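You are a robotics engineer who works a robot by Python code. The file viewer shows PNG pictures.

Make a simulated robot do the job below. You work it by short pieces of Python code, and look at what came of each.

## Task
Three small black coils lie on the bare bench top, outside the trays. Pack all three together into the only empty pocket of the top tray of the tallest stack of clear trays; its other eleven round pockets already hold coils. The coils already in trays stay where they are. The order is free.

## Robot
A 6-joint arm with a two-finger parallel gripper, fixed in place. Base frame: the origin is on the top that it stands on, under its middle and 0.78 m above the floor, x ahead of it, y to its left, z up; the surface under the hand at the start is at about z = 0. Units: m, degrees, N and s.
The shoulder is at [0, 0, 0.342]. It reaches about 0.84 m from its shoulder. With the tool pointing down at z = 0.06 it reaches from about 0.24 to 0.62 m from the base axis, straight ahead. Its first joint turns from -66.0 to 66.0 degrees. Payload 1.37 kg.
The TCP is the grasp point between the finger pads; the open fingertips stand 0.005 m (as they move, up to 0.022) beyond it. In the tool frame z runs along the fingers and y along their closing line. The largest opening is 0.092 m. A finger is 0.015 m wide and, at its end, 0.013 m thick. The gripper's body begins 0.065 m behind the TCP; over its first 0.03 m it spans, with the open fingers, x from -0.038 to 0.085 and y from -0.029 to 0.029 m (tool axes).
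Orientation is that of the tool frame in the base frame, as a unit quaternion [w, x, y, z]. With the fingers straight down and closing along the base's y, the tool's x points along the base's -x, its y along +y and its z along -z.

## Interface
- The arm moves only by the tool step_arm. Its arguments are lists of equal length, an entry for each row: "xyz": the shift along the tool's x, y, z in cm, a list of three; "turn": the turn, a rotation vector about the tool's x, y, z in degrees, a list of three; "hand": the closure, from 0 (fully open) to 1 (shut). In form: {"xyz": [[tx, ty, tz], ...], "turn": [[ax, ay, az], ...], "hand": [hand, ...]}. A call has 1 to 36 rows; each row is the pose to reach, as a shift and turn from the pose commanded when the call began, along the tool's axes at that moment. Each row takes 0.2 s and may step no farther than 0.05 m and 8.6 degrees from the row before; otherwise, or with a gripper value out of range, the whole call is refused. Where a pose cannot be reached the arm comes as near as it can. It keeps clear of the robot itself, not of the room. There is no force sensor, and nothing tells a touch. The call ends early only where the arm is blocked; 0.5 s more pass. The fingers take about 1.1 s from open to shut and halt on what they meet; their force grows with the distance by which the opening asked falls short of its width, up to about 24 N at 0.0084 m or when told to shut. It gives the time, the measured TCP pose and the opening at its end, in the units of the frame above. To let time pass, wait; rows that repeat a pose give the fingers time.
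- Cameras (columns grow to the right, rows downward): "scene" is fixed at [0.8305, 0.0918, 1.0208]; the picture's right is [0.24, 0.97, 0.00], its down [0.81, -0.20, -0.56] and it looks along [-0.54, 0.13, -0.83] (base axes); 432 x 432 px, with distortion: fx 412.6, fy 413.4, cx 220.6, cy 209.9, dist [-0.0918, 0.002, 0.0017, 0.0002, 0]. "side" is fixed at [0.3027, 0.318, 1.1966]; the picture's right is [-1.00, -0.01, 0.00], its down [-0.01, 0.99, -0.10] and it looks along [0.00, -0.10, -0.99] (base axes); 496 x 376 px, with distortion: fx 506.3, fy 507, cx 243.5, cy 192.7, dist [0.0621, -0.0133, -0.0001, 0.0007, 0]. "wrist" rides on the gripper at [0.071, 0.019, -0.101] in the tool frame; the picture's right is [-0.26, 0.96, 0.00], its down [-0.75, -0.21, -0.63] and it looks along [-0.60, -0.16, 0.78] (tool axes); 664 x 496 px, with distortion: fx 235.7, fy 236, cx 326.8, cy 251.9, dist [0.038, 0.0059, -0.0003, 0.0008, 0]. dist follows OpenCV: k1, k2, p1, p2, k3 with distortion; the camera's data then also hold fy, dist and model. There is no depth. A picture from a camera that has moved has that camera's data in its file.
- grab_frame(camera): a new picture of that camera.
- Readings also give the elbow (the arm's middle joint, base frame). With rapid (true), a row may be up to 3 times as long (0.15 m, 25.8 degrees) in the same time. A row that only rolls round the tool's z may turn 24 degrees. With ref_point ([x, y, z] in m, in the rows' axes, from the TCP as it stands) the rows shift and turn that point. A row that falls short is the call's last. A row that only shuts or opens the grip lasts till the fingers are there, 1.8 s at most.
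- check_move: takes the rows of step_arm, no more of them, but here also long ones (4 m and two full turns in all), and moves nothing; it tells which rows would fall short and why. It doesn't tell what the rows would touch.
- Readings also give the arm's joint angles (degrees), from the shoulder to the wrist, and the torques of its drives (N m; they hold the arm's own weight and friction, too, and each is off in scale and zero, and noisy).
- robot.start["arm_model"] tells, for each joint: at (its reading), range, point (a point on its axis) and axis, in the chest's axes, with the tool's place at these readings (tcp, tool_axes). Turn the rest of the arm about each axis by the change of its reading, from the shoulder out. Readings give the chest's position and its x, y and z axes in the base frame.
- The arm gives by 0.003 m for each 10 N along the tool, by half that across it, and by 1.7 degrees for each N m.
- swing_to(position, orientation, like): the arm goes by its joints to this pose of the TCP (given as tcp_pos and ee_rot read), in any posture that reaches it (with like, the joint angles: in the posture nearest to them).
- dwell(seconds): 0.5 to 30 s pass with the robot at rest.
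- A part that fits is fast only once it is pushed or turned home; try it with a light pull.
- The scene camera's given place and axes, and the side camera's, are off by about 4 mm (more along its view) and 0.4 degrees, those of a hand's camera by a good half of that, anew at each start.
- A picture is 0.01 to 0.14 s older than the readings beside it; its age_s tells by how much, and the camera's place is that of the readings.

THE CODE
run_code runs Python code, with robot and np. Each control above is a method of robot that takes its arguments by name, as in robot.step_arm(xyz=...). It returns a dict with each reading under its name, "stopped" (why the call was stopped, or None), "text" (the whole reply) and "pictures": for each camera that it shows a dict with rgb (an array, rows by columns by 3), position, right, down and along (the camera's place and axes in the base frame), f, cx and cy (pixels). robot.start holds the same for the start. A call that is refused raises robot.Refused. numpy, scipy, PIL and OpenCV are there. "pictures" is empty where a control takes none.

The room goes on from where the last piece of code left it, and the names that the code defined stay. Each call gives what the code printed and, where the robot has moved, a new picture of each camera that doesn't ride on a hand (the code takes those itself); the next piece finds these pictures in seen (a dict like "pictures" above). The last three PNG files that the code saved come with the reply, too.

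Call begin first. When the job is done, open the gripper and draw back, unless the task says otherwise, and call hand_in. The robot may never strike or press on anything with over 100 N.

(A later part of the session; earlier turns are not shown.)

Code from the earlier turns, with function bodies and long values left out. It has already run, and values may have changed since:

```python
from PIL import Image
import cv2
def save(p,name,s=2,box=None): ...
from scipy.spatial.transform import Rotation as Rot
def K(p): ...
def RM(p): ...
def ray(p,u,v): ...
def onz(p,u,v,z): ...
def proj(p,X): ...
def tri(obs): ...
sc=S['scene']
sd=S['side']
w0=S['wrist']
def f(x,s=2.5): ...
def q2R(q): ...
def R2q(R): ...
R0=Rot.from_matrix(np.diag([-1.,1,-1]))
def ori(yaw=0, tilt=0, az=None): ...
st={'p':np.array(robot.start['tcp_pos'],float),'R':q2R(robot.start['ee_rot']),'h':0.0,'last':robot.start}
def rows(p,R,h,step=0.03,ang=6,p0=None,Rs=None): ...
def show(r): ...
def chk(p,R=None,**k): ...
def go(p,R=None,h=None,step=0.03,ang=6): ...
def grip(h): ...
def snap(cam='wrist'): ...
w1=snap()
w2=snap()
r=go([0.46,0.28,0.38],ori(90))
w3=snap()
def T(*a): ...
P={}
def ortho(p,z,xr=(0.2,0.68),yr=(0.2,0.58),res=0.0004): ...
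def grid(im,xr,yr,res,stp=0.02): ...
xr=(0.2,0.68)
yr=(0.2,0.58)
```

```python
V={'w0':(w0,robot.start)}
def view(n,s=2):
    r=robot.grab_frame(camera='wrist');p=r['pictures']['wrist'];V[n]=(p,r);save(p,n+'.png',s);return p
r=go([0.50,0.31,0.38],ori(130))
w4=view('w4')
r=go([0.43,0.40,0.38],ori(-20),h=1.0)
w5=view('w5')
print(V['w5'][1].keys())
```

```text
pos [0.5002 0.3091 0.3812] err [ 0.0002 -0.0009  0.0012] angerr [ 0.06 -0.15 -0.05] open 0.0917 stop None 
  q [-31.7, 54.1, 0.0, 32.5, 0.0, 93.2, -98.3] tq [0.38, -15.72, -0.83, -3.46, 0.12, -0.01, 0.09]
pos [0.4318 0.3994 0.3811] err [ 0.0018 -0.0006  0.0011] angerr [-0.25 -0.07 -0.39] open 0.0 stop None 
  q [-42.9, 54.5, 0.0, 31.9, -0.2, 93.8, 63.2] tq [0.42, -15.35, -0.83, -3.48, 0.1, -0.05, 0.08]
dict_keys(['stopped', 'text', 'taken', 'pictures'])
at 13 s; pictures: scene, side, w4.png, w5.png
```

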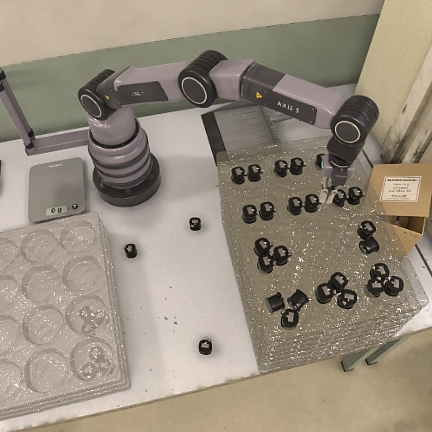

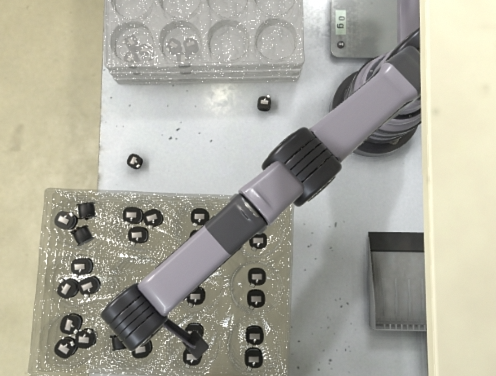

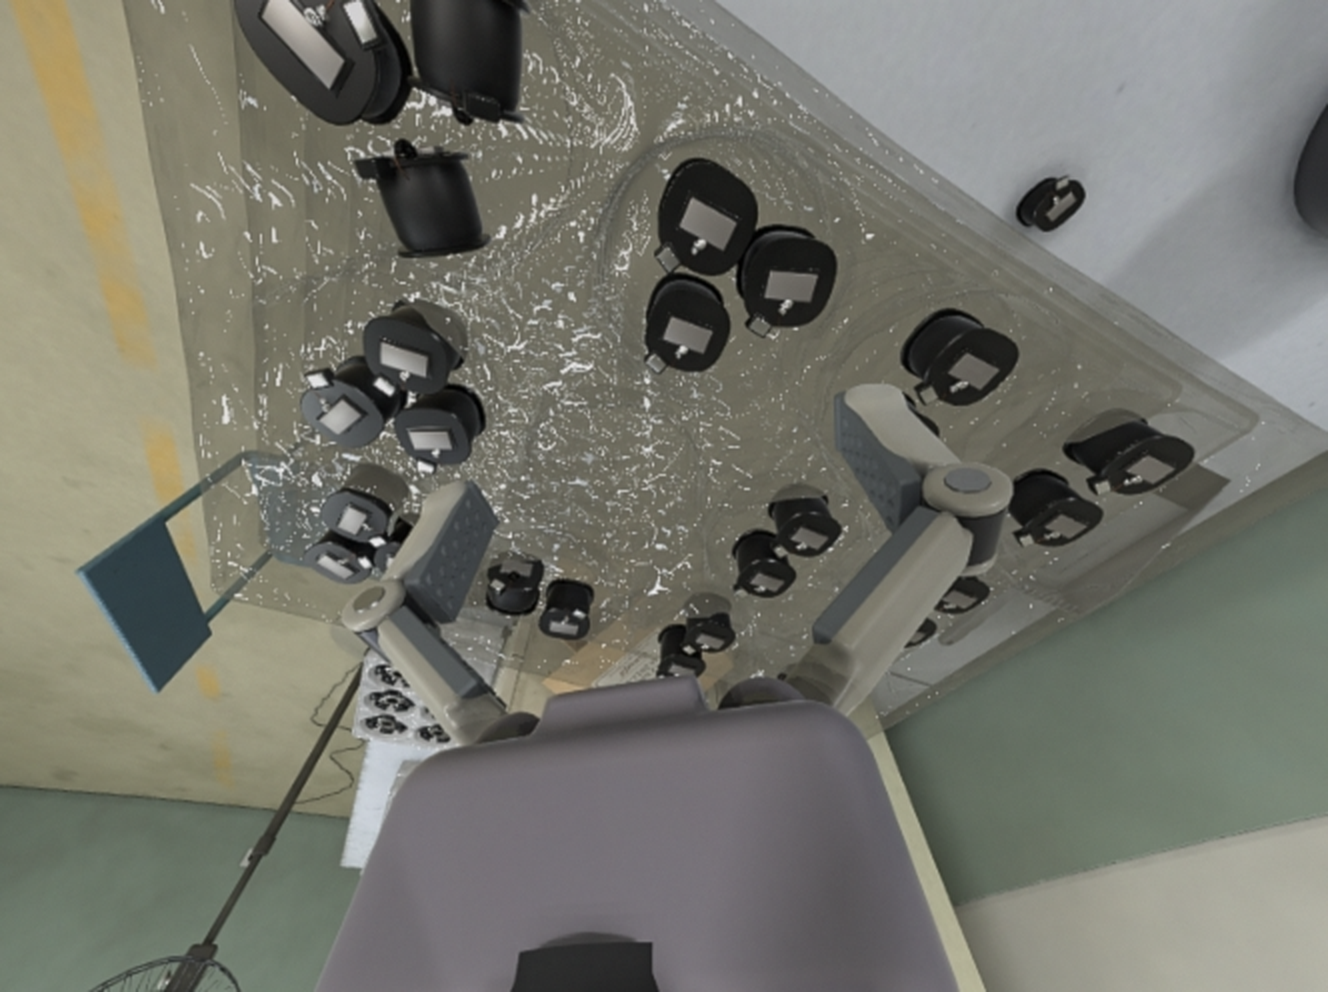

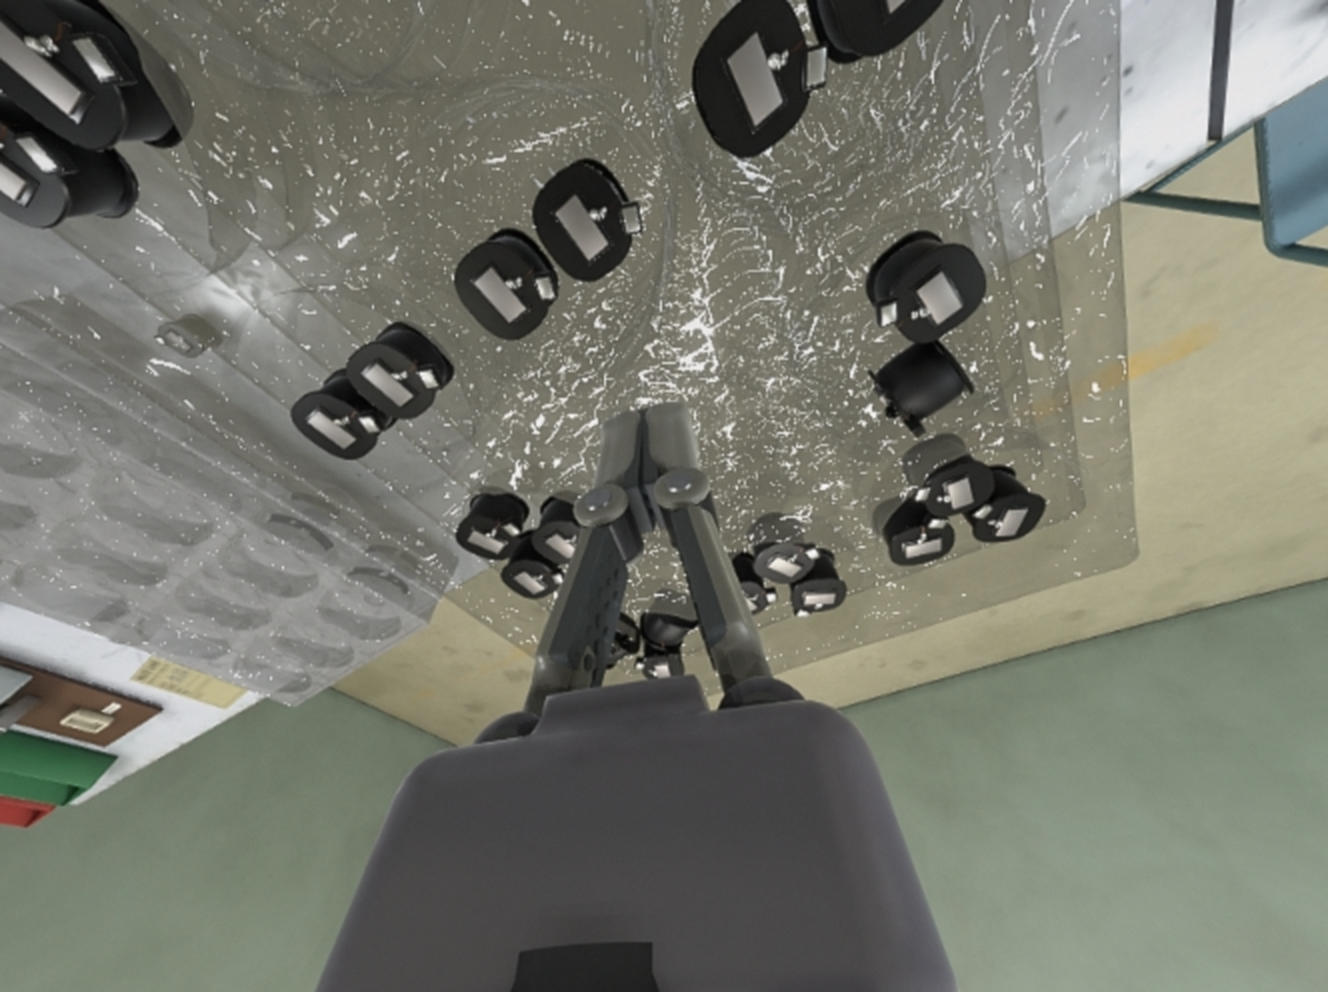

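```python
go([0.42,0.30,0.40],ori(10),h=0.0)
go([0.42,0.08,0.40],ori(10))
go([0.50,0.09,0.13],ori(10))
w6=view('w6')
go([0.30,0.06,0.15],ori(30))
w7=view('w7')
```

```text
pos [0.4195 0.3006 0.4008] err [-0.0005  0.0006  0.0008] angerr [-0.23 -0.02 -0.13] open 0.092 stop None 
  q [-35.6, 35.7, 0.0, 64.9, -0.1, 79.5, 25.6] tq [-0.06, -11.95, -1.28, -3.88, -0.01, 0.09, 0.12]
pos [0.4194 0.0817 0.402 ] err [-0.0006  0.0017  0.002 ] angerr [ 0.12 -0.1  -0.13] open 0.092 stop None 
  q [-10.9, 20.2, 0.0, 90.6, 0.0, 69.1, 1.0] tq [-0.02, -9.24, -0.9, -3.58, 0.0, 0.14, 0.14]
pos [0.5034 0.0889 0.1309] err [ 0.0034 -0.0011  0.0009] angerr [ 0.    0.   -0.13] open 0.092 stop None 
  q [-10.2, 54.7, 0.0, 86.3, -0.1, 39.0, 0.4] tq [0.06, -14.75, -0.86, -2.6, 0.09, -0.05, 0.09]
pos [0.3021 0.0611 0.1523] err [0.0021 0.0011 0.0023] angerr [ 0.    0.   -0.09] open 0.092 stop None 
  q [-11.4, 34.8, 0.0, 135.4, 0.3, 9.8, -18.8] tq [0.49, -8.77, -0.84, -1.23, 0.0, 0.06, 0.19]
at 20 s; pictures: scene, side, w6.png, w7.png
```

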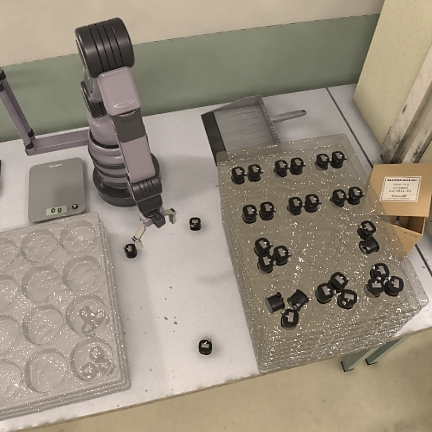

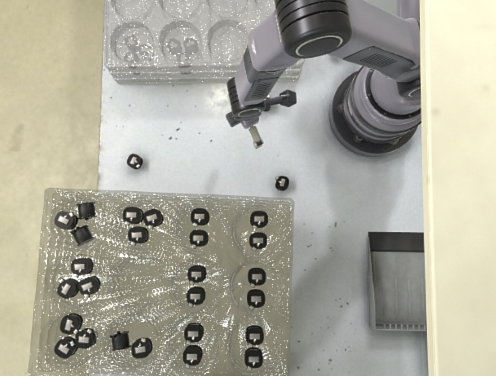

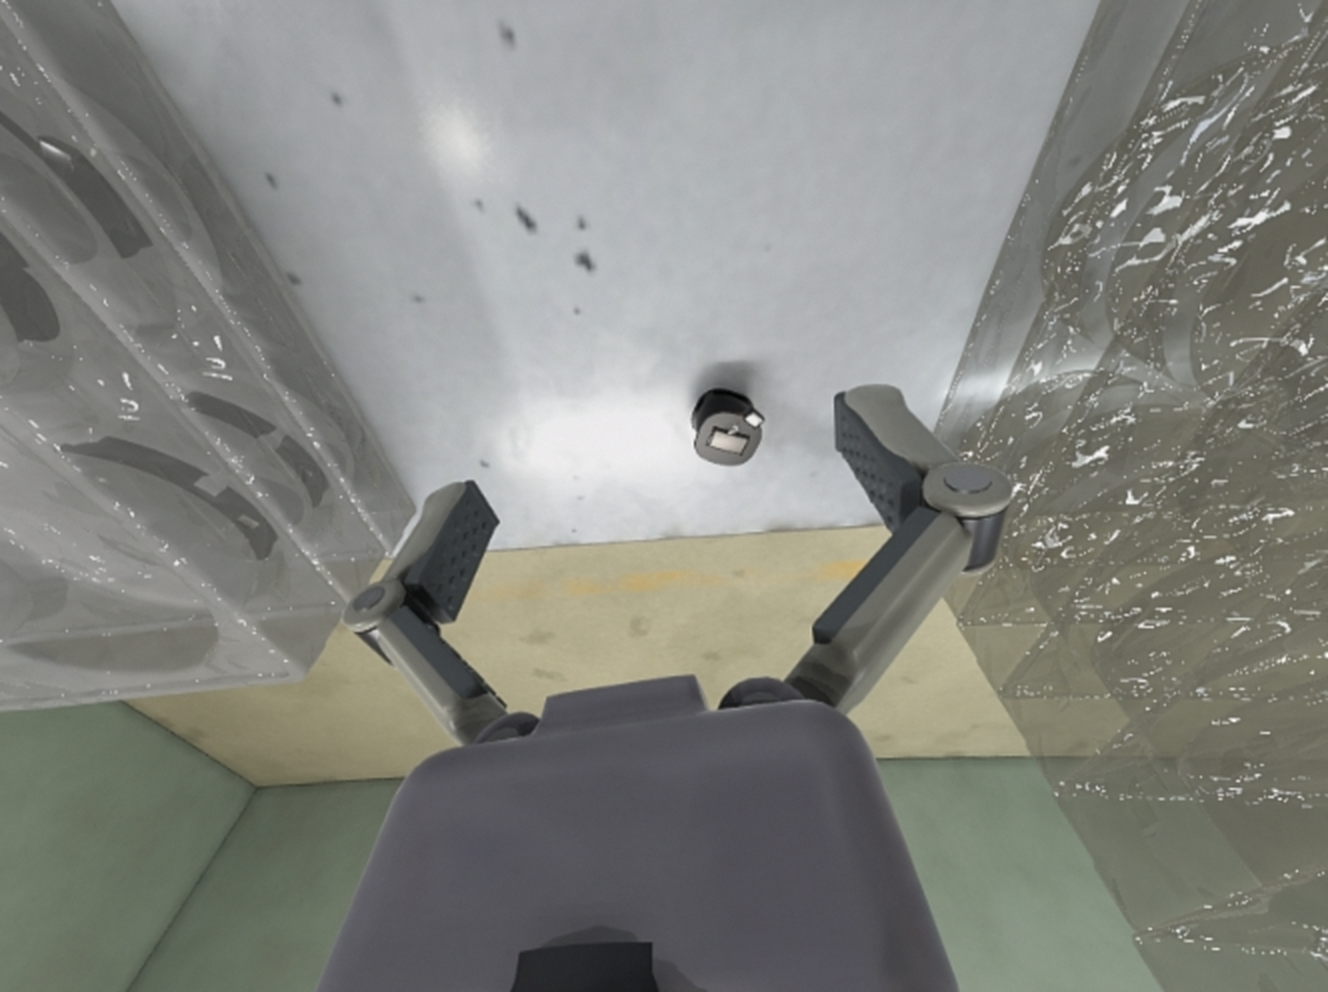

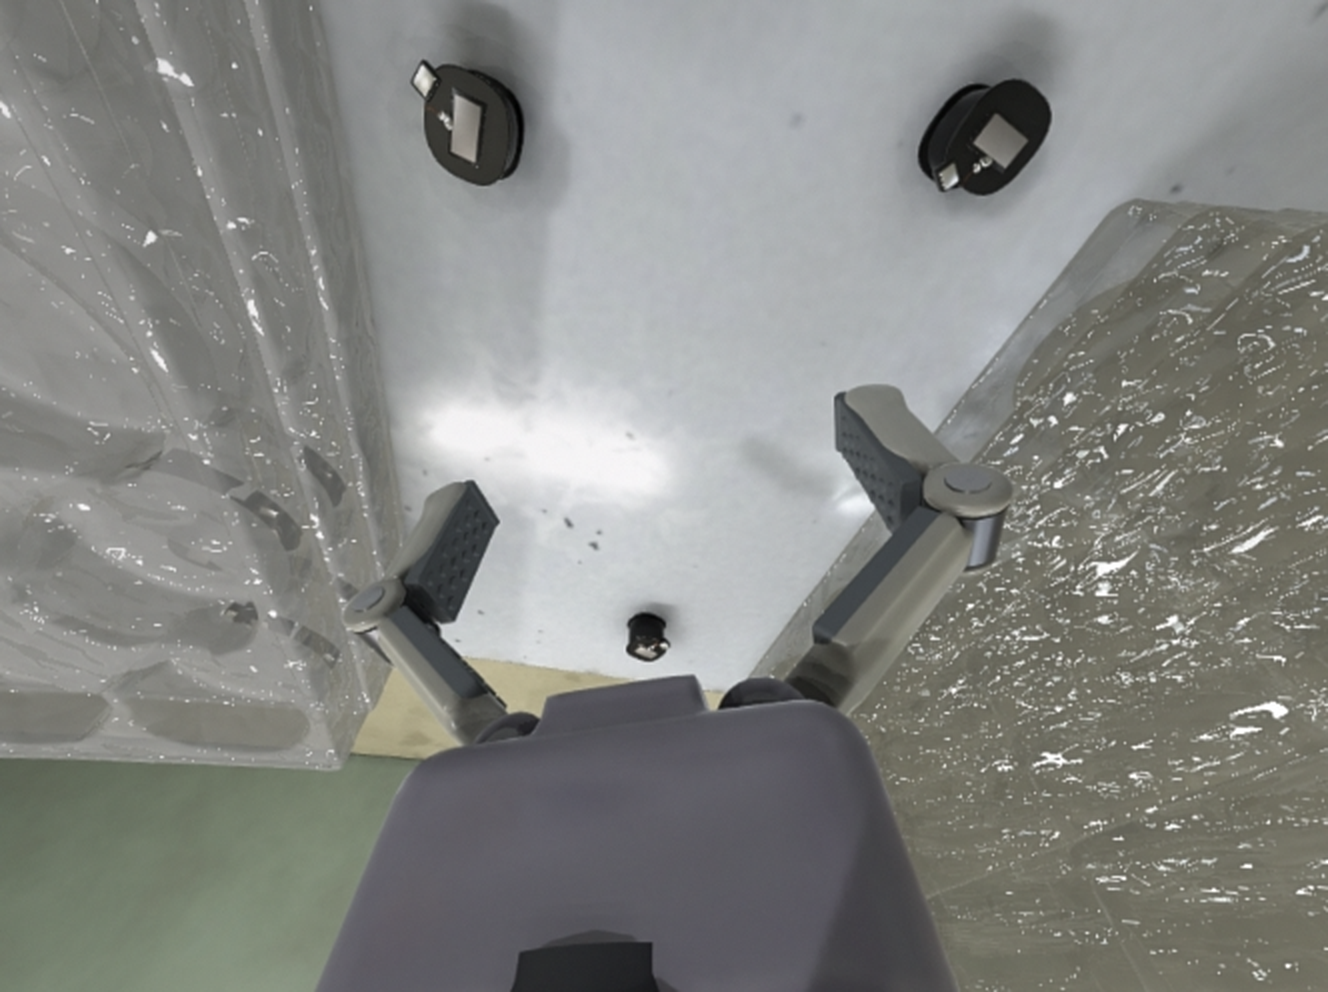

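```python
from scipy.optimize import least_squares
cams=dict(w0=w0,w1=w1,w2=w2,w3=w3,w4=w4,w5=w5,w6=w6,w7=w7,sc=sc,sd=sd)
O={
'r1c1a':dict(sc=(595,432),sd=(648,548),w3=(1268,124),w4=(1146,469)),
'r1c1b':dict(sd=(645,601),w3=(1195,269),w4=(1066,527),w5=(42,77)),
'r2c1a':dict(sc=(624,528),sd=(499,541),w0=(881,168),w1=(549,201),w3=(867,243),w4=(974,369),w5=(330,429)),
'r2c1b':dict(sc=(668,520),sd=(496,594),w0=(959,146),w1=(634,247),w3=(861,351),w5=(386,384)),
'r2c2a':dict(sc=(738,507),sd=(491,686),w0=(1106,99),w1=(759,311),w2=(755,153),w4=(811,538),w5=(498,294)),
'r2c2b':dict(sc=(780,500),sd=(488,741),w0=(1208,66),w1=(826,343),w2=(859,218),w3=(854,535),w4=(769,580),w5=(581,230)),
'r2c3a':dict(sd=(483,838),w1=(925,391),w2=(1011,305),w5=(755,80)),
'r2c3b':dict(sd=(480,894),w1=(980,415),w2=(1091,346)),
'r1c2b':dict(sd=(640,747),w1=(1018,62),w3=(1091,495)),
'r1c3a':dict(sd=(636,843),w1=(1143,148),w3=(1053,580)),
'r1c3b':dict(sc=(845,392),sd=(633,897),w1=(1211,194),w3=(1035,620)),
'r3c1a':dict(sd=(380,545),w1=(516,383),w2=(379,292),w3=(634,322),w4=(790,286),w5=(487,541)),
'r3c1b':dict(sd=(328,538),w1=(494,436),w2=(361,383),w3=(540,335),w4=(706,225),w5=(530,582)),
'r3c1c':dict(sc=(704,631),sd=(342,588),w0=(927,346),w1=(561,440),w2=(461,390),w3=(598,408),w4=(688,334)),
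'r3c3':dict(sc=(918,568),sd=(352,873),w5=(938,297),w4=(563,627)),
'r4c2a':dict(sc=(847,697),sd=(218,716),w0=(1051,417),w1=(649,573),w2=(610,583),w3=(515,578),w4=(431,440),w5=(785,568)),
'r4c2b':dict(sd=(199,667),w1=(598,572),w2=(542,584),w4=(403,359)),
'r4c2c':dict(sd=(163,722),w1=(637,602),w2=(598,622),w4=(340,412),w5=(818,599)),
'r4c1':dict(sc=(725,793),sd=(160,551),w3=(298,430),w4=(303,42)),
'A':dict(sc=(326,622),sd=(661,253),w0=(447,80),w7=(465,128)),
'B':dict(sc=(487,553),sd=(706,455),w7=(1000,141),w4=(1060,205)),
'C':dict(sc=(513,862),sd=(337,402),w0=(678,354),w6=(728,441),w7=(648,651),w1=(409,292)),
's1':dict(sc=(439,807),w0=(615,302),w6=(585,261),w7=(594,546),w1=(354,167)),
's2':dict(sc=(415,796),w0=(594,292),w6=(526,218),w7=(568,523),w1=(326,130)),
's3':dict(sc=(427,718),sd=(527,352),w0=(592,210),w6=(507,35),w7=(630,436)),
}
def g(c,uv): return np.array([f(uv[0],2.5 if c in('sc','sd') else 2),f(uv[1],2.5 if c in('sc','sd') else 2)])
def adj(p,d):
    M=RM(p); M2=Rot.from_rotvec(d[3:]).as_matrix()@M
    q=dict(p); q.update(position=np.array(p['position'])+M.T@d[:3],right=M2[0],down=M2[1],along=M2[2]); return q
names=list(O);cn=list(cams)
X0=np.array([tri([(cams[c],*g(c,uv)) for c,uv in O[n].items()])[0] for n in names])
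def unpack(x):
    m=x[:6];cd=x[6:6+6*len(cn)].reshape(-1,6);X=x[6+6*len(cn):].reshape(-1,3)
    cc={c:adj(cams[c],cd[i]+(m if c[0]=='w' else 0)) for i,c in enumerate(cn)}
    return m,cd,X,cc
def res(x,det=False):
    m,cd,X,cc=unpack(x);r=[m/np.r_[[0.0025]*3,[np.radians(.25)]*3]]
    for i,c in enumerate(cn):
        r.append(cd[i]/(np.r_[[0.0012]*3,[np.radians(.15)]*3] if c[0]=='w' else np.r_[[0.005]*3,[np.radians(.4)]*3]))
        idx=[j for j,n in enumerate(names) if c in O[n]]
        e=proj(cc[c],X[idx])-np.array([g(c,O[names[j]][c]) for j in idx])
        if det: print(c,[(names[j],ee.round(1).tolist()) for j,ee in zip(idx,e) if np.abs(ee).max()>1])
        r.append(e.ravel()/0.5)
    return np.concatenate(r)
sol=least_squares(res,np.r_[np.zeros(6+6*len(cn)),X0.ravel()],loss='soft_l1',x_scale=0.001)
m,cd,X,cc=unpack(sol.x);res(sol.x,True)
print('mount',m[:3],np.degrees(m[3:]))
for c,d in zip(cn,cd):print(c,d[:3],np.degrees(d[3:]))
XP=dict(zip(names,X))
for n in names:print(n,XP[n])
```

```text
w0 [('r4c2a', [-0.1, 2.0]), ('C', [0.1, 1.8]), ('s3', [0.4, 10.6])]
w1 [('r4c2b', [0.5, 1.0])]
w2 []
w3 [('r2c1a', [0.3, -1.4])]
w4 [('r2c2b', [-0.9, 1.0])]
w5 [('r2c1b', [1.1, 0.8])]
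w6 [('s3', [17.6, -0.9])]
w7 [('s3', [-10.7, -0.1])]
sc [('s3', [-1.1, 14.9])]
sd [('s3', [-8.4, -1.8])]
mount [0.0016 0.0027 0.005 ] [0.0771 0.1492 0.0059]
w0 [-0.0007 -0.0002 -0.0006] [ 0.0662 -0.0798  0.0195]
w1 [ 0.0006 -0.0008  0.0017] [ 0.038  -0.0198  0.0826]
w2 [ 0.0003 -0.      0.0004] [-0.0248 -0.0266 -0.0695]
w3 [ 0.0008 -0.0008 -0.0003] [ 0.2292  0.0544 -0.1012]
w4 [-0.0006  0.001  -0.0003] [-0.0165 -0.0359 -0.12  ]
w5 [0.0005 0.0016 0.0003] [-0.1639  0.1664  0.3883]
w6 [ 0.0003 -0.0004 -0.0005] [-0.0963 -0.01   -0.0255]
w7 [-0.0012  0.0007  0.0004] [0.0374 0.0468 0.0375]
sc [-0.     -0.0026 -0.0039] [ 0.4633 -0.0419  0.231 ]
sd [ 0.0037 -0.0015  0.0017] [-0.2493  0.0953  0.0272]
r1c1a [0.2735 0.2692 0.2969]
r1c1b [0.2768 0.3059 0.2992]
r2c1a [0.3795 0.265  0.2978]
r2c1b [0.381  0.303  0.2982]
r2c2a [0.3824 0.3663 0.2982]
r2c2b [0.3841 0.4041 0.2984]
r2c3a [0.3858 0.4681 0.2972]
r2c3b [0.3863 0.5073 0.2951]
r1c2b [0.2793 0.4063 0.2985]
r1c3a [0.2797 0.471  0.2959]
r1c3b [0.2809 0.5089 0.296 ]
r3c1a [0.4636 0.2689 0.2974]
r3c1b [0.5002 0.2645 0.2976]
r3c1c [0.4889 0.2992 0.297 ]
r3c3 [0.4755 0.4947 0.2968]
r4c2a [0.5714 0.3889 0.2976]
r4c2b [0.5866 0.3554 0.297 ]
r4c2c [0.609  0.3934 0.2948]
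r4c1 [0.6186 0.2753 0.2974]
A [ 0.2565 -0.022   0.029 ]
B [0.2125 0.1682 0.0285]
C [0.5575 0.1221 0.0288]
s1 [0.4787 0.0621 0.002 ]
s2 [0.4613 0.0407 0.0016]
s3 [ 0.4066  0.0554 -0.034 ]
at 20 s; pictures: none, as the robot has not moved
```

```python
del O['s3'];names=list(O)
X0=np.array([XP[n] for n in names])
sol=least_squares(res,np.r_[np.zeros(6+6*len(cn)),X0.ravel()],loss='soft_l1',x_scale=0.001)
m,cd,X,cc=unpack(sol.x);res(sol.x,True)
print('mount',m[:3],np.degrees(m[3:]))
XP=dict(zip(names,X))
for n in names:print(n,XP[n])
# camera in tool frame
def intool(p,r):
    R=q2R(r['ee_rot']);q=dict(p);q.update(position=R.inv().apply(p['position']-np.array(r['tcp_pos'])),right=R.inv().apply(p['right']),down=R.inv().apply(p['down']),along=R.inv().apply(p['along']));return q
wt=intool(w7,st['last']);print({k:v for k,v in wt.items() if k!='rgb'})
wtc=adj(wt,m)
for nm,c in(('nom',wt),('cal',wtc)):
    print(nm,(proj(c,[[.0075,.046,.005],[-.0075,.046,.005],[.0075,-.046,.005],[-.0075,-.046,.005],[.0075,0,.022],[.0075,0,.018]])+.5)*2-.5)
save(w7,'a.png',6,(200,180,460,330))
save(w5,'b.png',6,(260,180,400,300))
```

```text
w0 [('r4c2a', [-0.1, 2.0]), ('C', [0.1, 2.0])]
w1 []
w2 []
w3 [('r2c1a', [0.3, -1.4])]
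w4 []
w5 [('r2c1b', [1.1, 0.8])]
w6 []
w7 []
sc []
sd []
mount [0.0018 0.0032 0.0045] [0.1247 0.1821 0.0436]
r1c1a [0.2736 0.2694 0.2977]
r1c1b [0.277  0.3061 0.3   ]
r2c1a [0.3795 0.2652 0.2988]
r2c1b [0.381  0.3031 0.2992]
r2c2a [0.3825 0.3664 0.2992]
r2c2b [0.3842 0.4042 0.2992]
r2c3a [0.3859 0.4681 0.298 ]
r2c3b [0.3865 0.5073 0.2958]
r1c2b [0.2795 0.4063 0.2993]
r1c3a [0.28   0.4709 0.2967]
r1c3b [0.2811 0.5089 0.2967]
r3c1a [0.4636 0.2691 0.2984]
r3c1b [0.5001 0.2646 0.2987]
r3c1c [0.4888 0.2993 0.298 ]
r3c3 [0.4754 0.4945 0.2978]
r4c2a [0.5712 0.3888 0.2986]
r4c2b [0.5864 0.3554 0.2981]
r4c2c [0.6088 0.3933 0.2959]
r4c1 [0.6182 0.2754 0.2986]
A [ 0.2567 -0.021   0.0315]
B [0.2129 0.1689 0.0297]
C [0.5573 0.1222 0.0309]
s1 [0.479  0.0623 0.0041]
s2 [0.4617 0.0409 0.0036]
{'position': array([ 0.0727,  0.0204, -0.1021]), 'right': array([-0.2626,  0.965 ,  0.0005]), 'down': array([-0.7532, -0.2046, -0.6251]), 'along': array([-0.603 , -0.1646,  0.7805]), 'f': 235.7, 'cx': 326.8, 'cy': 251.9, 'fy': 236.0, 'dist': array([ 0.038 ,  0.0059, -0.0003,  0.0008,  0.    ]), 'model': 'radial', 'age_s': 0.037}
nom [[821.7591 411.9312]
 [824.3398 460.5527]
 [488.42   489.2706]
 [512.1154 527.6749]
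 [645.7788 422.0762]
 [645.5804 428.8715]]
cal [[822.8159 393.9438]
 [825.4293 445.7601]
 [477.5286 475.9995]
 [502.8341 516.4693]
 [640.6885 407.1336]
 [640.3219 413.8487]]
at 20 s; pictures: a.png, b.png
```

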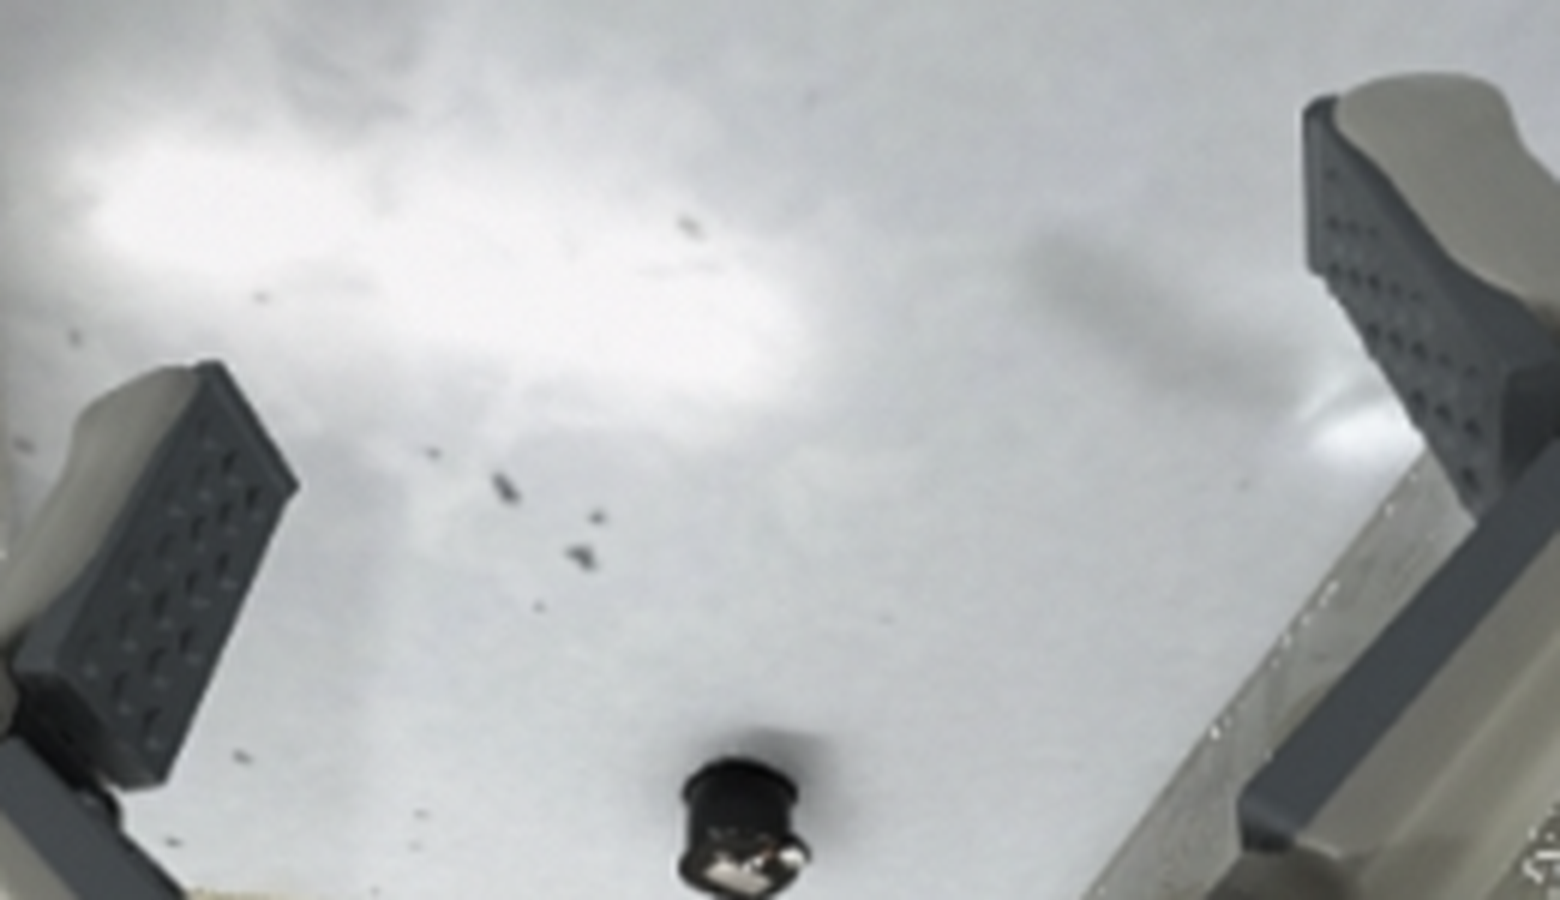

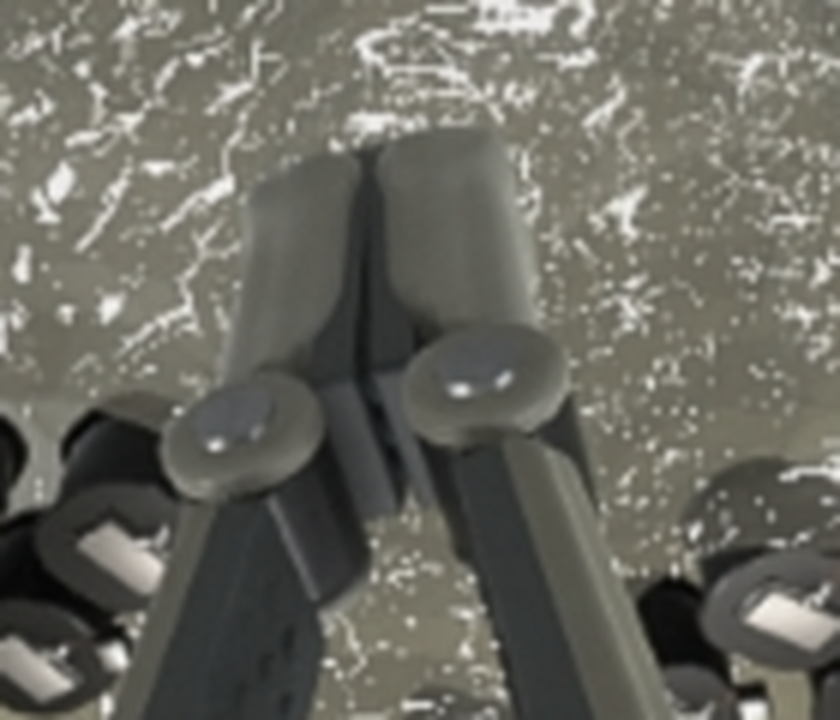

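```python
def TC(**k): return tri([(cc[c],*g(c,uv)) for c,uv in k.items()])
print('near-front',TC(w2=(249,604),w3=(97,322),sd=(114,471),w0=(819,545)))
print('far-front',TC(w4=(211,592),w5=(1138,556),sc=(1073,758)))
print('near-back',TC(w4=(1258,417),sd=(735,497)))
print('far-back',TC(w3=(1143,658),sc=(862,335)))
def enh(im):
    gimg=cv2.cvtColor(im,cv2.COLOR_RGB2GRAY).astype('f4')
    gimg=np.clip(gimg,60,150); b=cv2.GaussianBlur(gimg,(0,0),14)
    o=np.clip(128+(gimg-b)*7,0,255).astype('u1'); return np.dstack([o]*3)
c22=np.array([0.3833,0.3853]);ex=np.array([0.104,-0.003]);ey=np.array([0.003,0.1018])
def circles(im,xr,yr,res,rad):
    im=im.copy()
    for i in range(-1,3):
        for j in range(-1,2):
            c=c22+i*ex+j*ey
            for a in np.arange(0,360,15):
                x=c[0]+rad*np.cos(np.radians(a));y=c[1]+rad*np.sin(np.radians(a))
                cv2.circle(im,(int(round((y-yr[0])/res)),int(round((x-xr[0])/res))),1,(255,0,0),-1)
    return im
xr=(0.2,0.68);yr=(0.2,0.58)
for n,c in (('o1','w4'),('o2','w5'),('o3','sd')):
    Image.fromarray(grid(circles(enh(ortho(cc[c],0.298)),xr,yr,0.0004,0.047),xr,yr,0.0004)).save(n+'.png')
```

```text
near-front (array([0.6491, 0.2198, 0.3046]), [0.0009, 0.0022, 0.0006, 0.001])
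far-front (array([0.6611, 0.5376, 0.3016]), [0.0021, 0.0015, 0.0012])
near-back (array([0.209 , 0.2312, 0.2617]), [0.0028, 0.0028])
far-back (array([0.2218, 0.5501, 0.3043]), [0.0005, 0.0005])
at 20 s; pictures: o1.png, o2.png, o3.png
```

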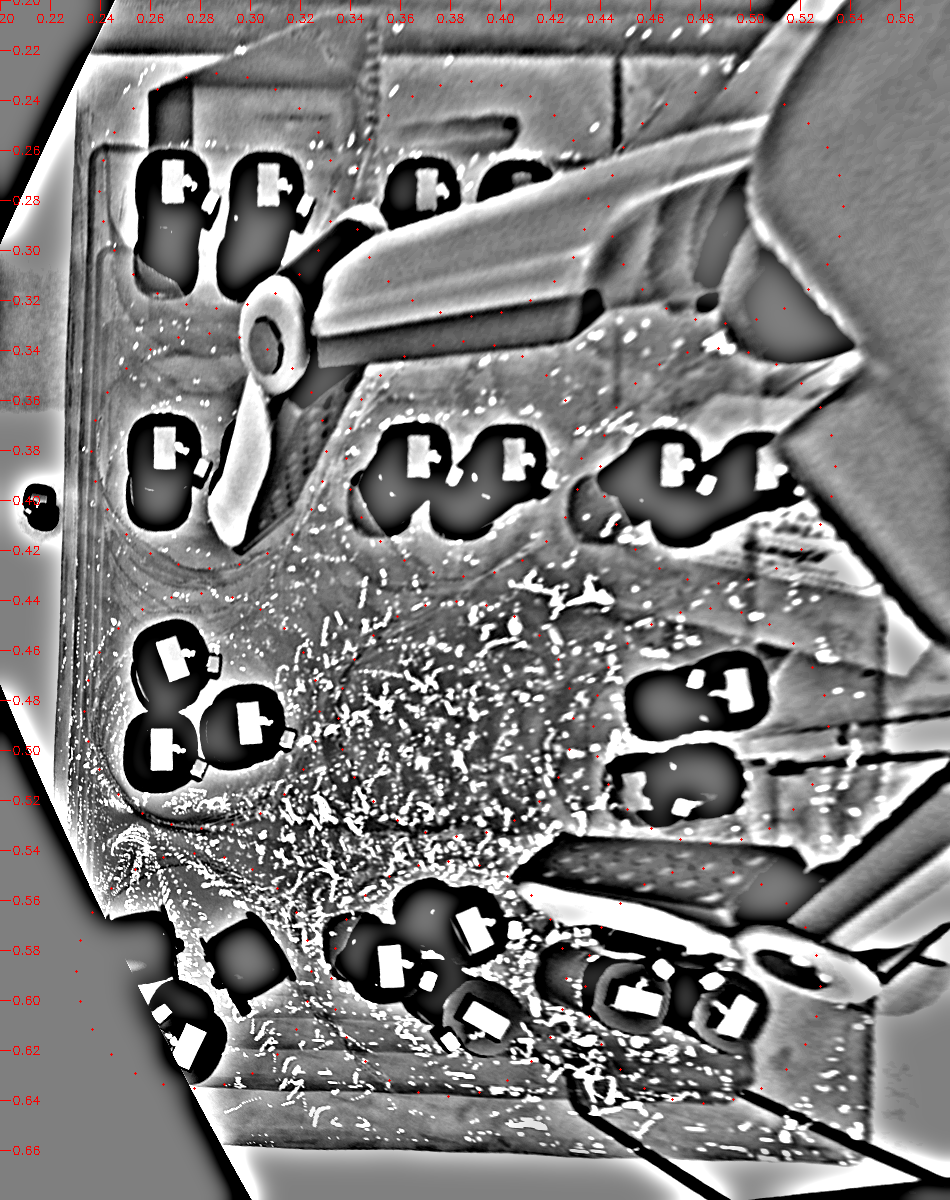

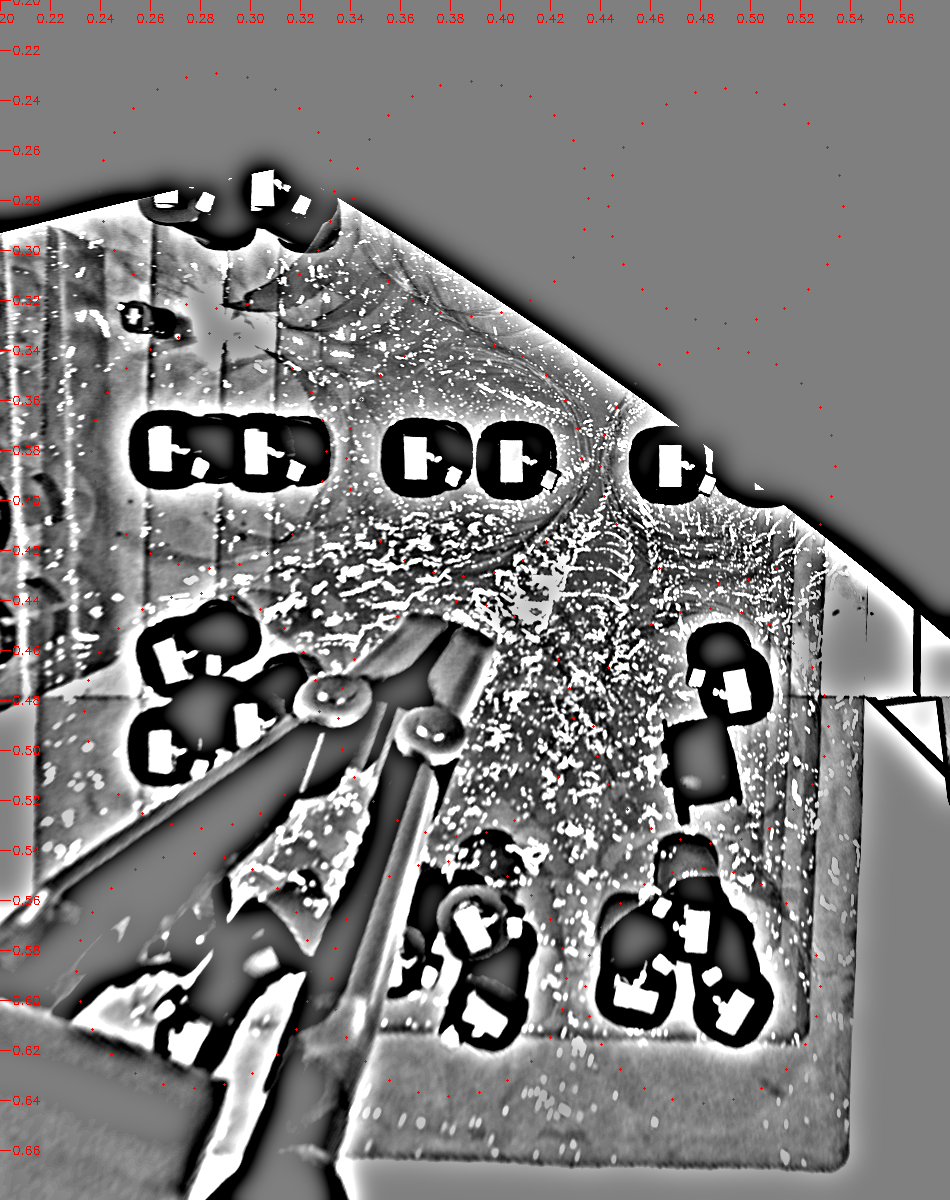

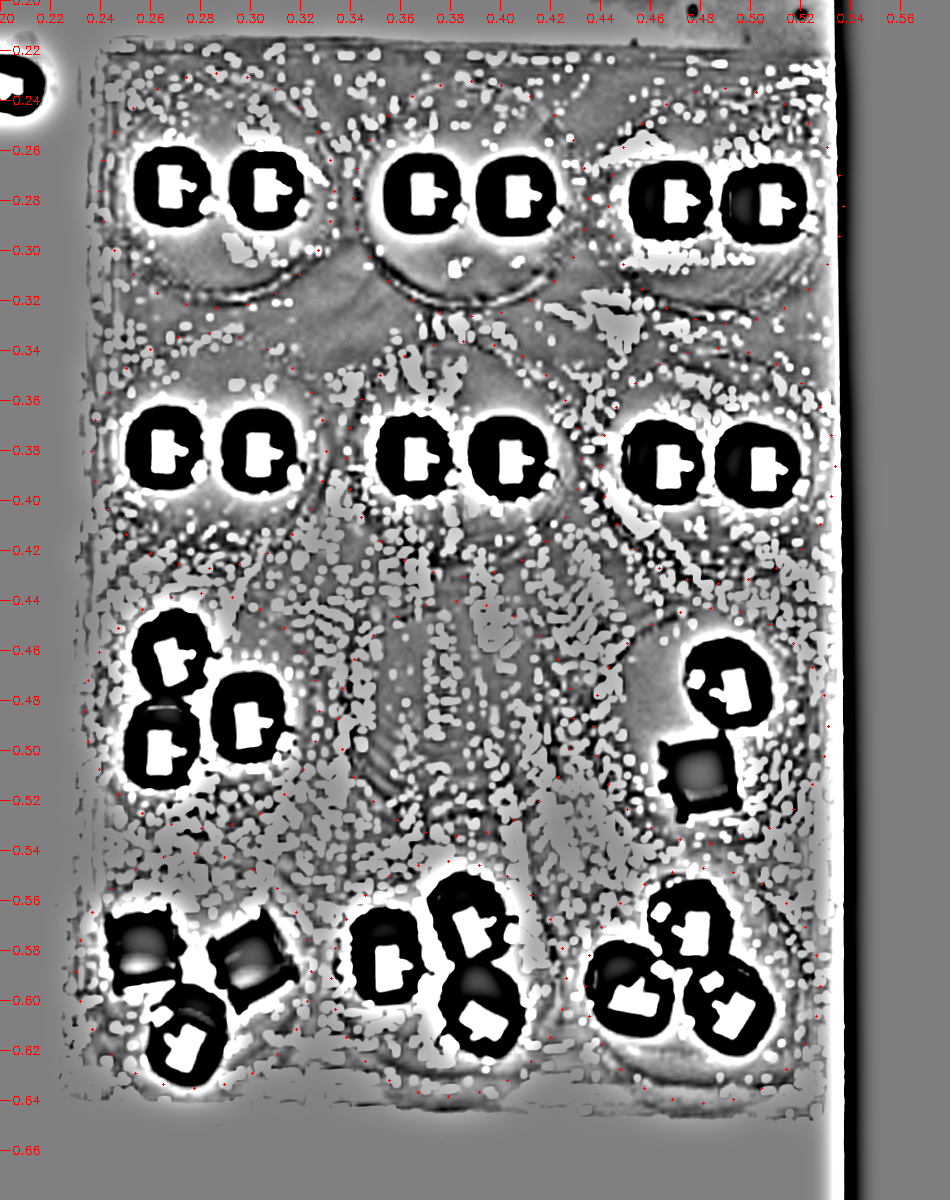

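```python
def patch(p,c,z,half=0.03,res=0.00015):
    xr=(c[0]-half,c[0]+half);yr=(c[1]-half,c[1]+half)
    im=ortho(p,z,xr,yr,res)[:400,:400]
    im=(255*(im/255.)**0.6).astype('u1')
    return grid(im,xr,yr,res,0.01)
Image.fromarray(np.vstack([np.hstack([patch(cc['w7'],XP['A'],0.030),patch(cc['w7'],XP['B'],0.030),patch(cc['w6'],XP['C'],0.030)]),
 np.hstack([patch(cc['w2'],XP['r2c2a'],0.298),patch(cc['w4'],XP['r3c1b'],0.298),patch(cc['w4'],[0.585,0.30],0.287)])])).save('a.png')
print('tall bottom corner',onz(cc['w7'],*g('w7',(1132,200)),0.003),onz(cc['w7'],*g('w7',(750,675)),0.003),onz(cc['w6'],*g('w6',(1043,0)),0.003),onz(cc['w6'],*g('w6',(935,430)),0.003))
print('short top corners',TC(sc=(243,532),sd=(762,150)),TC(sc=(303,940),sd=(265,165),w7=(340,768),w6=(305,678)))
print('short bottom',onz(cc['w7'],*g('w7',(318,0)),0.003),onz(cc['w7'],*g('w7',(398,500)),0.003),onz(cc['sd'],*g('sd',(745,203)),0.003))
save(sd,'b.png',4,(90,0,420,200))
```

```text
tall bottom corner [0.2154 0.2516 0.003 ] [0.6095 0.236  0.003 ] [0.4221 0.2223 0.003 ] [0.5788 0.2359 0.003 ]
short top corners (array([ 0.1731, -0.0884,  0.1121]), [0.0032, 0.0032]) (array([ 0.6061, -0.0688,  0.1173]), [0.0009, 0.0009, 0.0009, 0.0012])
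short bottom [ 0.2389 -0.0783  0.003 ] [ 0.4709 -0.0726  0.003 ] [ 0.1753 -0.08    0.003 ]
at 20 s; pictures: a.png, b.png
```

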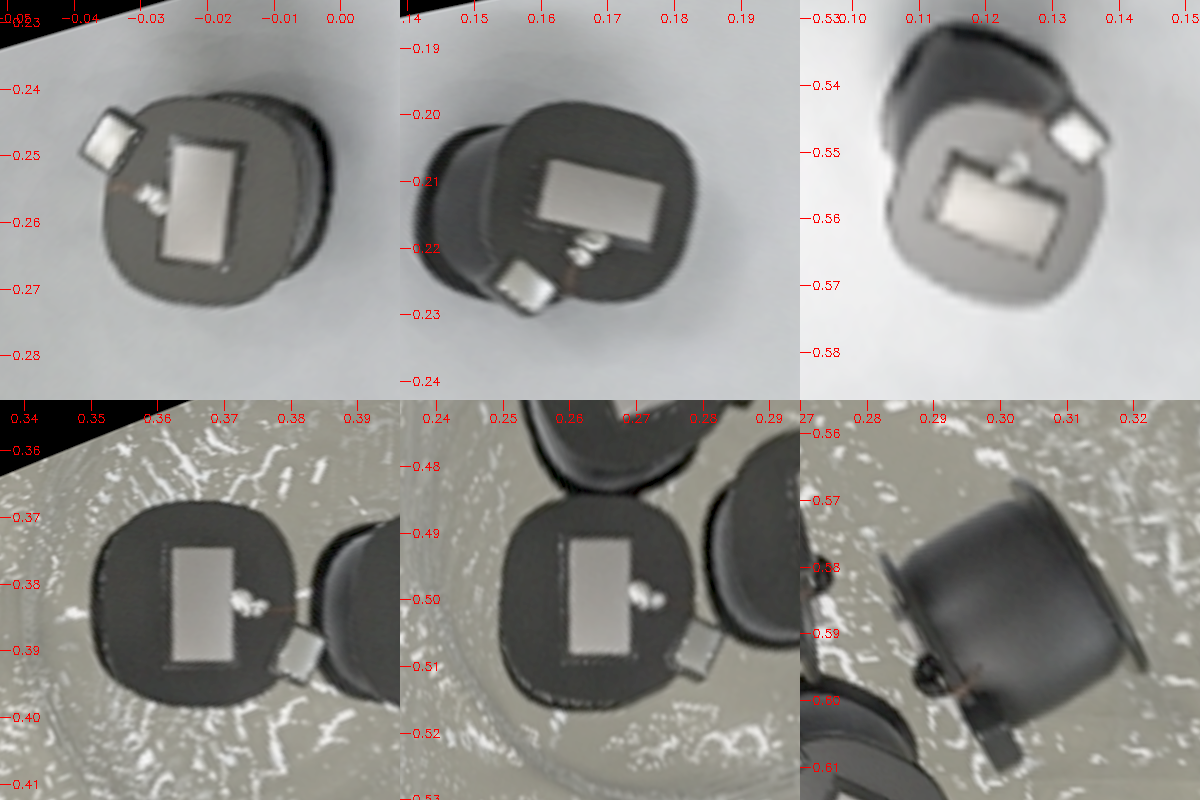

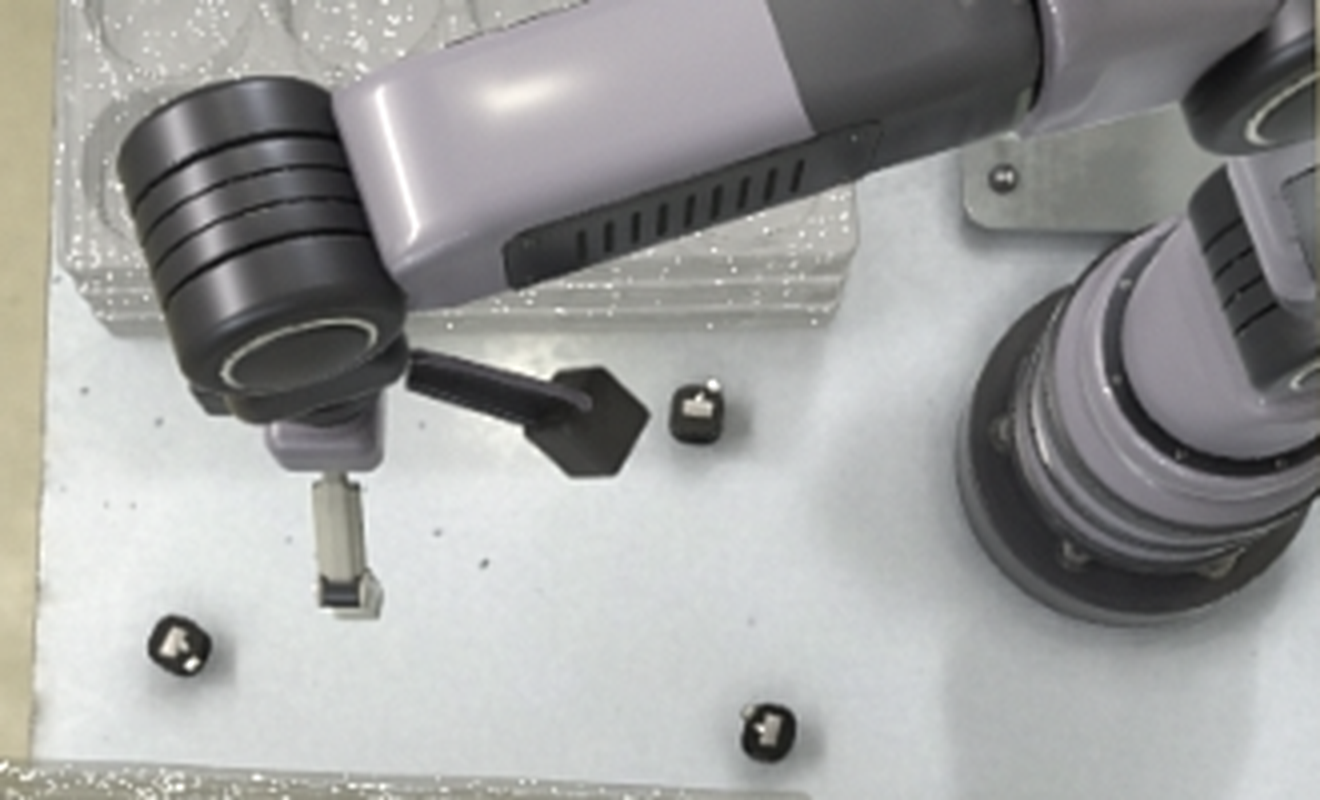

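```python
wt['position']=np.array([0.071,0.019,-0.101])
wtc=adj(wt,m)
tipP=np.array([[.0075,.046,.005],[-.0075,.046,.005],[.0075,-.046,.005],[-.0075,-.046,.005],[.0075,0,.022]])
tipU=np.array([[200+1304/6,180+103/6],[200+1308/6,180+268/6],[200+220/6,180+361/6],[200+298/6,180+487/6],[260+369/6,180+148/6]])-0.5
print(proj(wtc,tipP)-tipU, wtc['position'])
s2=least_squares(lambda d:(proj(adj(wtc,np.r_[d,0,0,0]),tipP)-tipU).ravel(),np.zeros(3));print(s2.x,s2.fun.round(1),adj(wtc,np.r_[s2.x,0,0,0])['position'])
OFF=np.array([0.001,0.0,0.0013])
def camnow(rgb):
    R=st['R'];q=dict(wtc);q.update(rgb=rgb,position=st['p']+OFF+R.apply(wtc['position']),right=R.apply(wtc['right']),down=R.apply(wtc['down']),along=R.apply(wtc['along']));return q
def look(n=None):
    p=snap();q=camnow(p['rgb'])
    if n: save(p,n+'.png',2)
    return q
GP=np.array([0,0,0.007])
def tcp_for(top,R,gp=GP): return np.array(top)-R.apply(gp)-OFF
RC=ori(-20,10)
topC=np.array([0.5573,0.1222,0.029])
go([0.45,0.09,0.15],ori(0,5),h=0.45)
go(tcp_for(topC,RC)+[0,0,0.04],RC)
c1=look('w')
Image.fromarray(patch(c1,topC,0.029)).save('a.png')
```

```text
[[-2.1678 -2.9251]
 [-1.78   -3.8141]
 [ 2.4784 -3.8089]
 [ 2.3229 -4.1296]
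 [ 0.5254 -3.2187]] [ 0.0654  0.0194 -0.0994]
[ 0.0002 -0.0022  0.0031] [-0.1  0.3  0.1 -0.1 -0.2  0.1  0.2 -0.   0.  -0.3] [ 0.0652  0.0195 -0.0956]
pos [0.4504 0.0896 0.1499] err [ 0.0004 -0.0004 -0.0001] angerr [ 0.01 -0.04 -0.34] open 0.0501 stop None 
  q [-11.6, 45.4, 0.0, 104.6, -2.6, 24.9, 14.3] tq [0.12, -12.73, -0.84, -2.18, -0.01, -0.09, 0.12]
pos [0.5597 0.1232 0.0759] err [0.0045 0.0006 0.0013] angerr [-0.31  0.03 -0.26] open 0.0501 stop None 
  q [-14.3, 65.8, 0.0, 73.7, -10.7, 32.8, 43.1] tq [0.24, -14.73, -0.93, -2.94, 0.13, 0.06, 0.05]
at 23 s; pictures: scene, side, w.png, a.png
```

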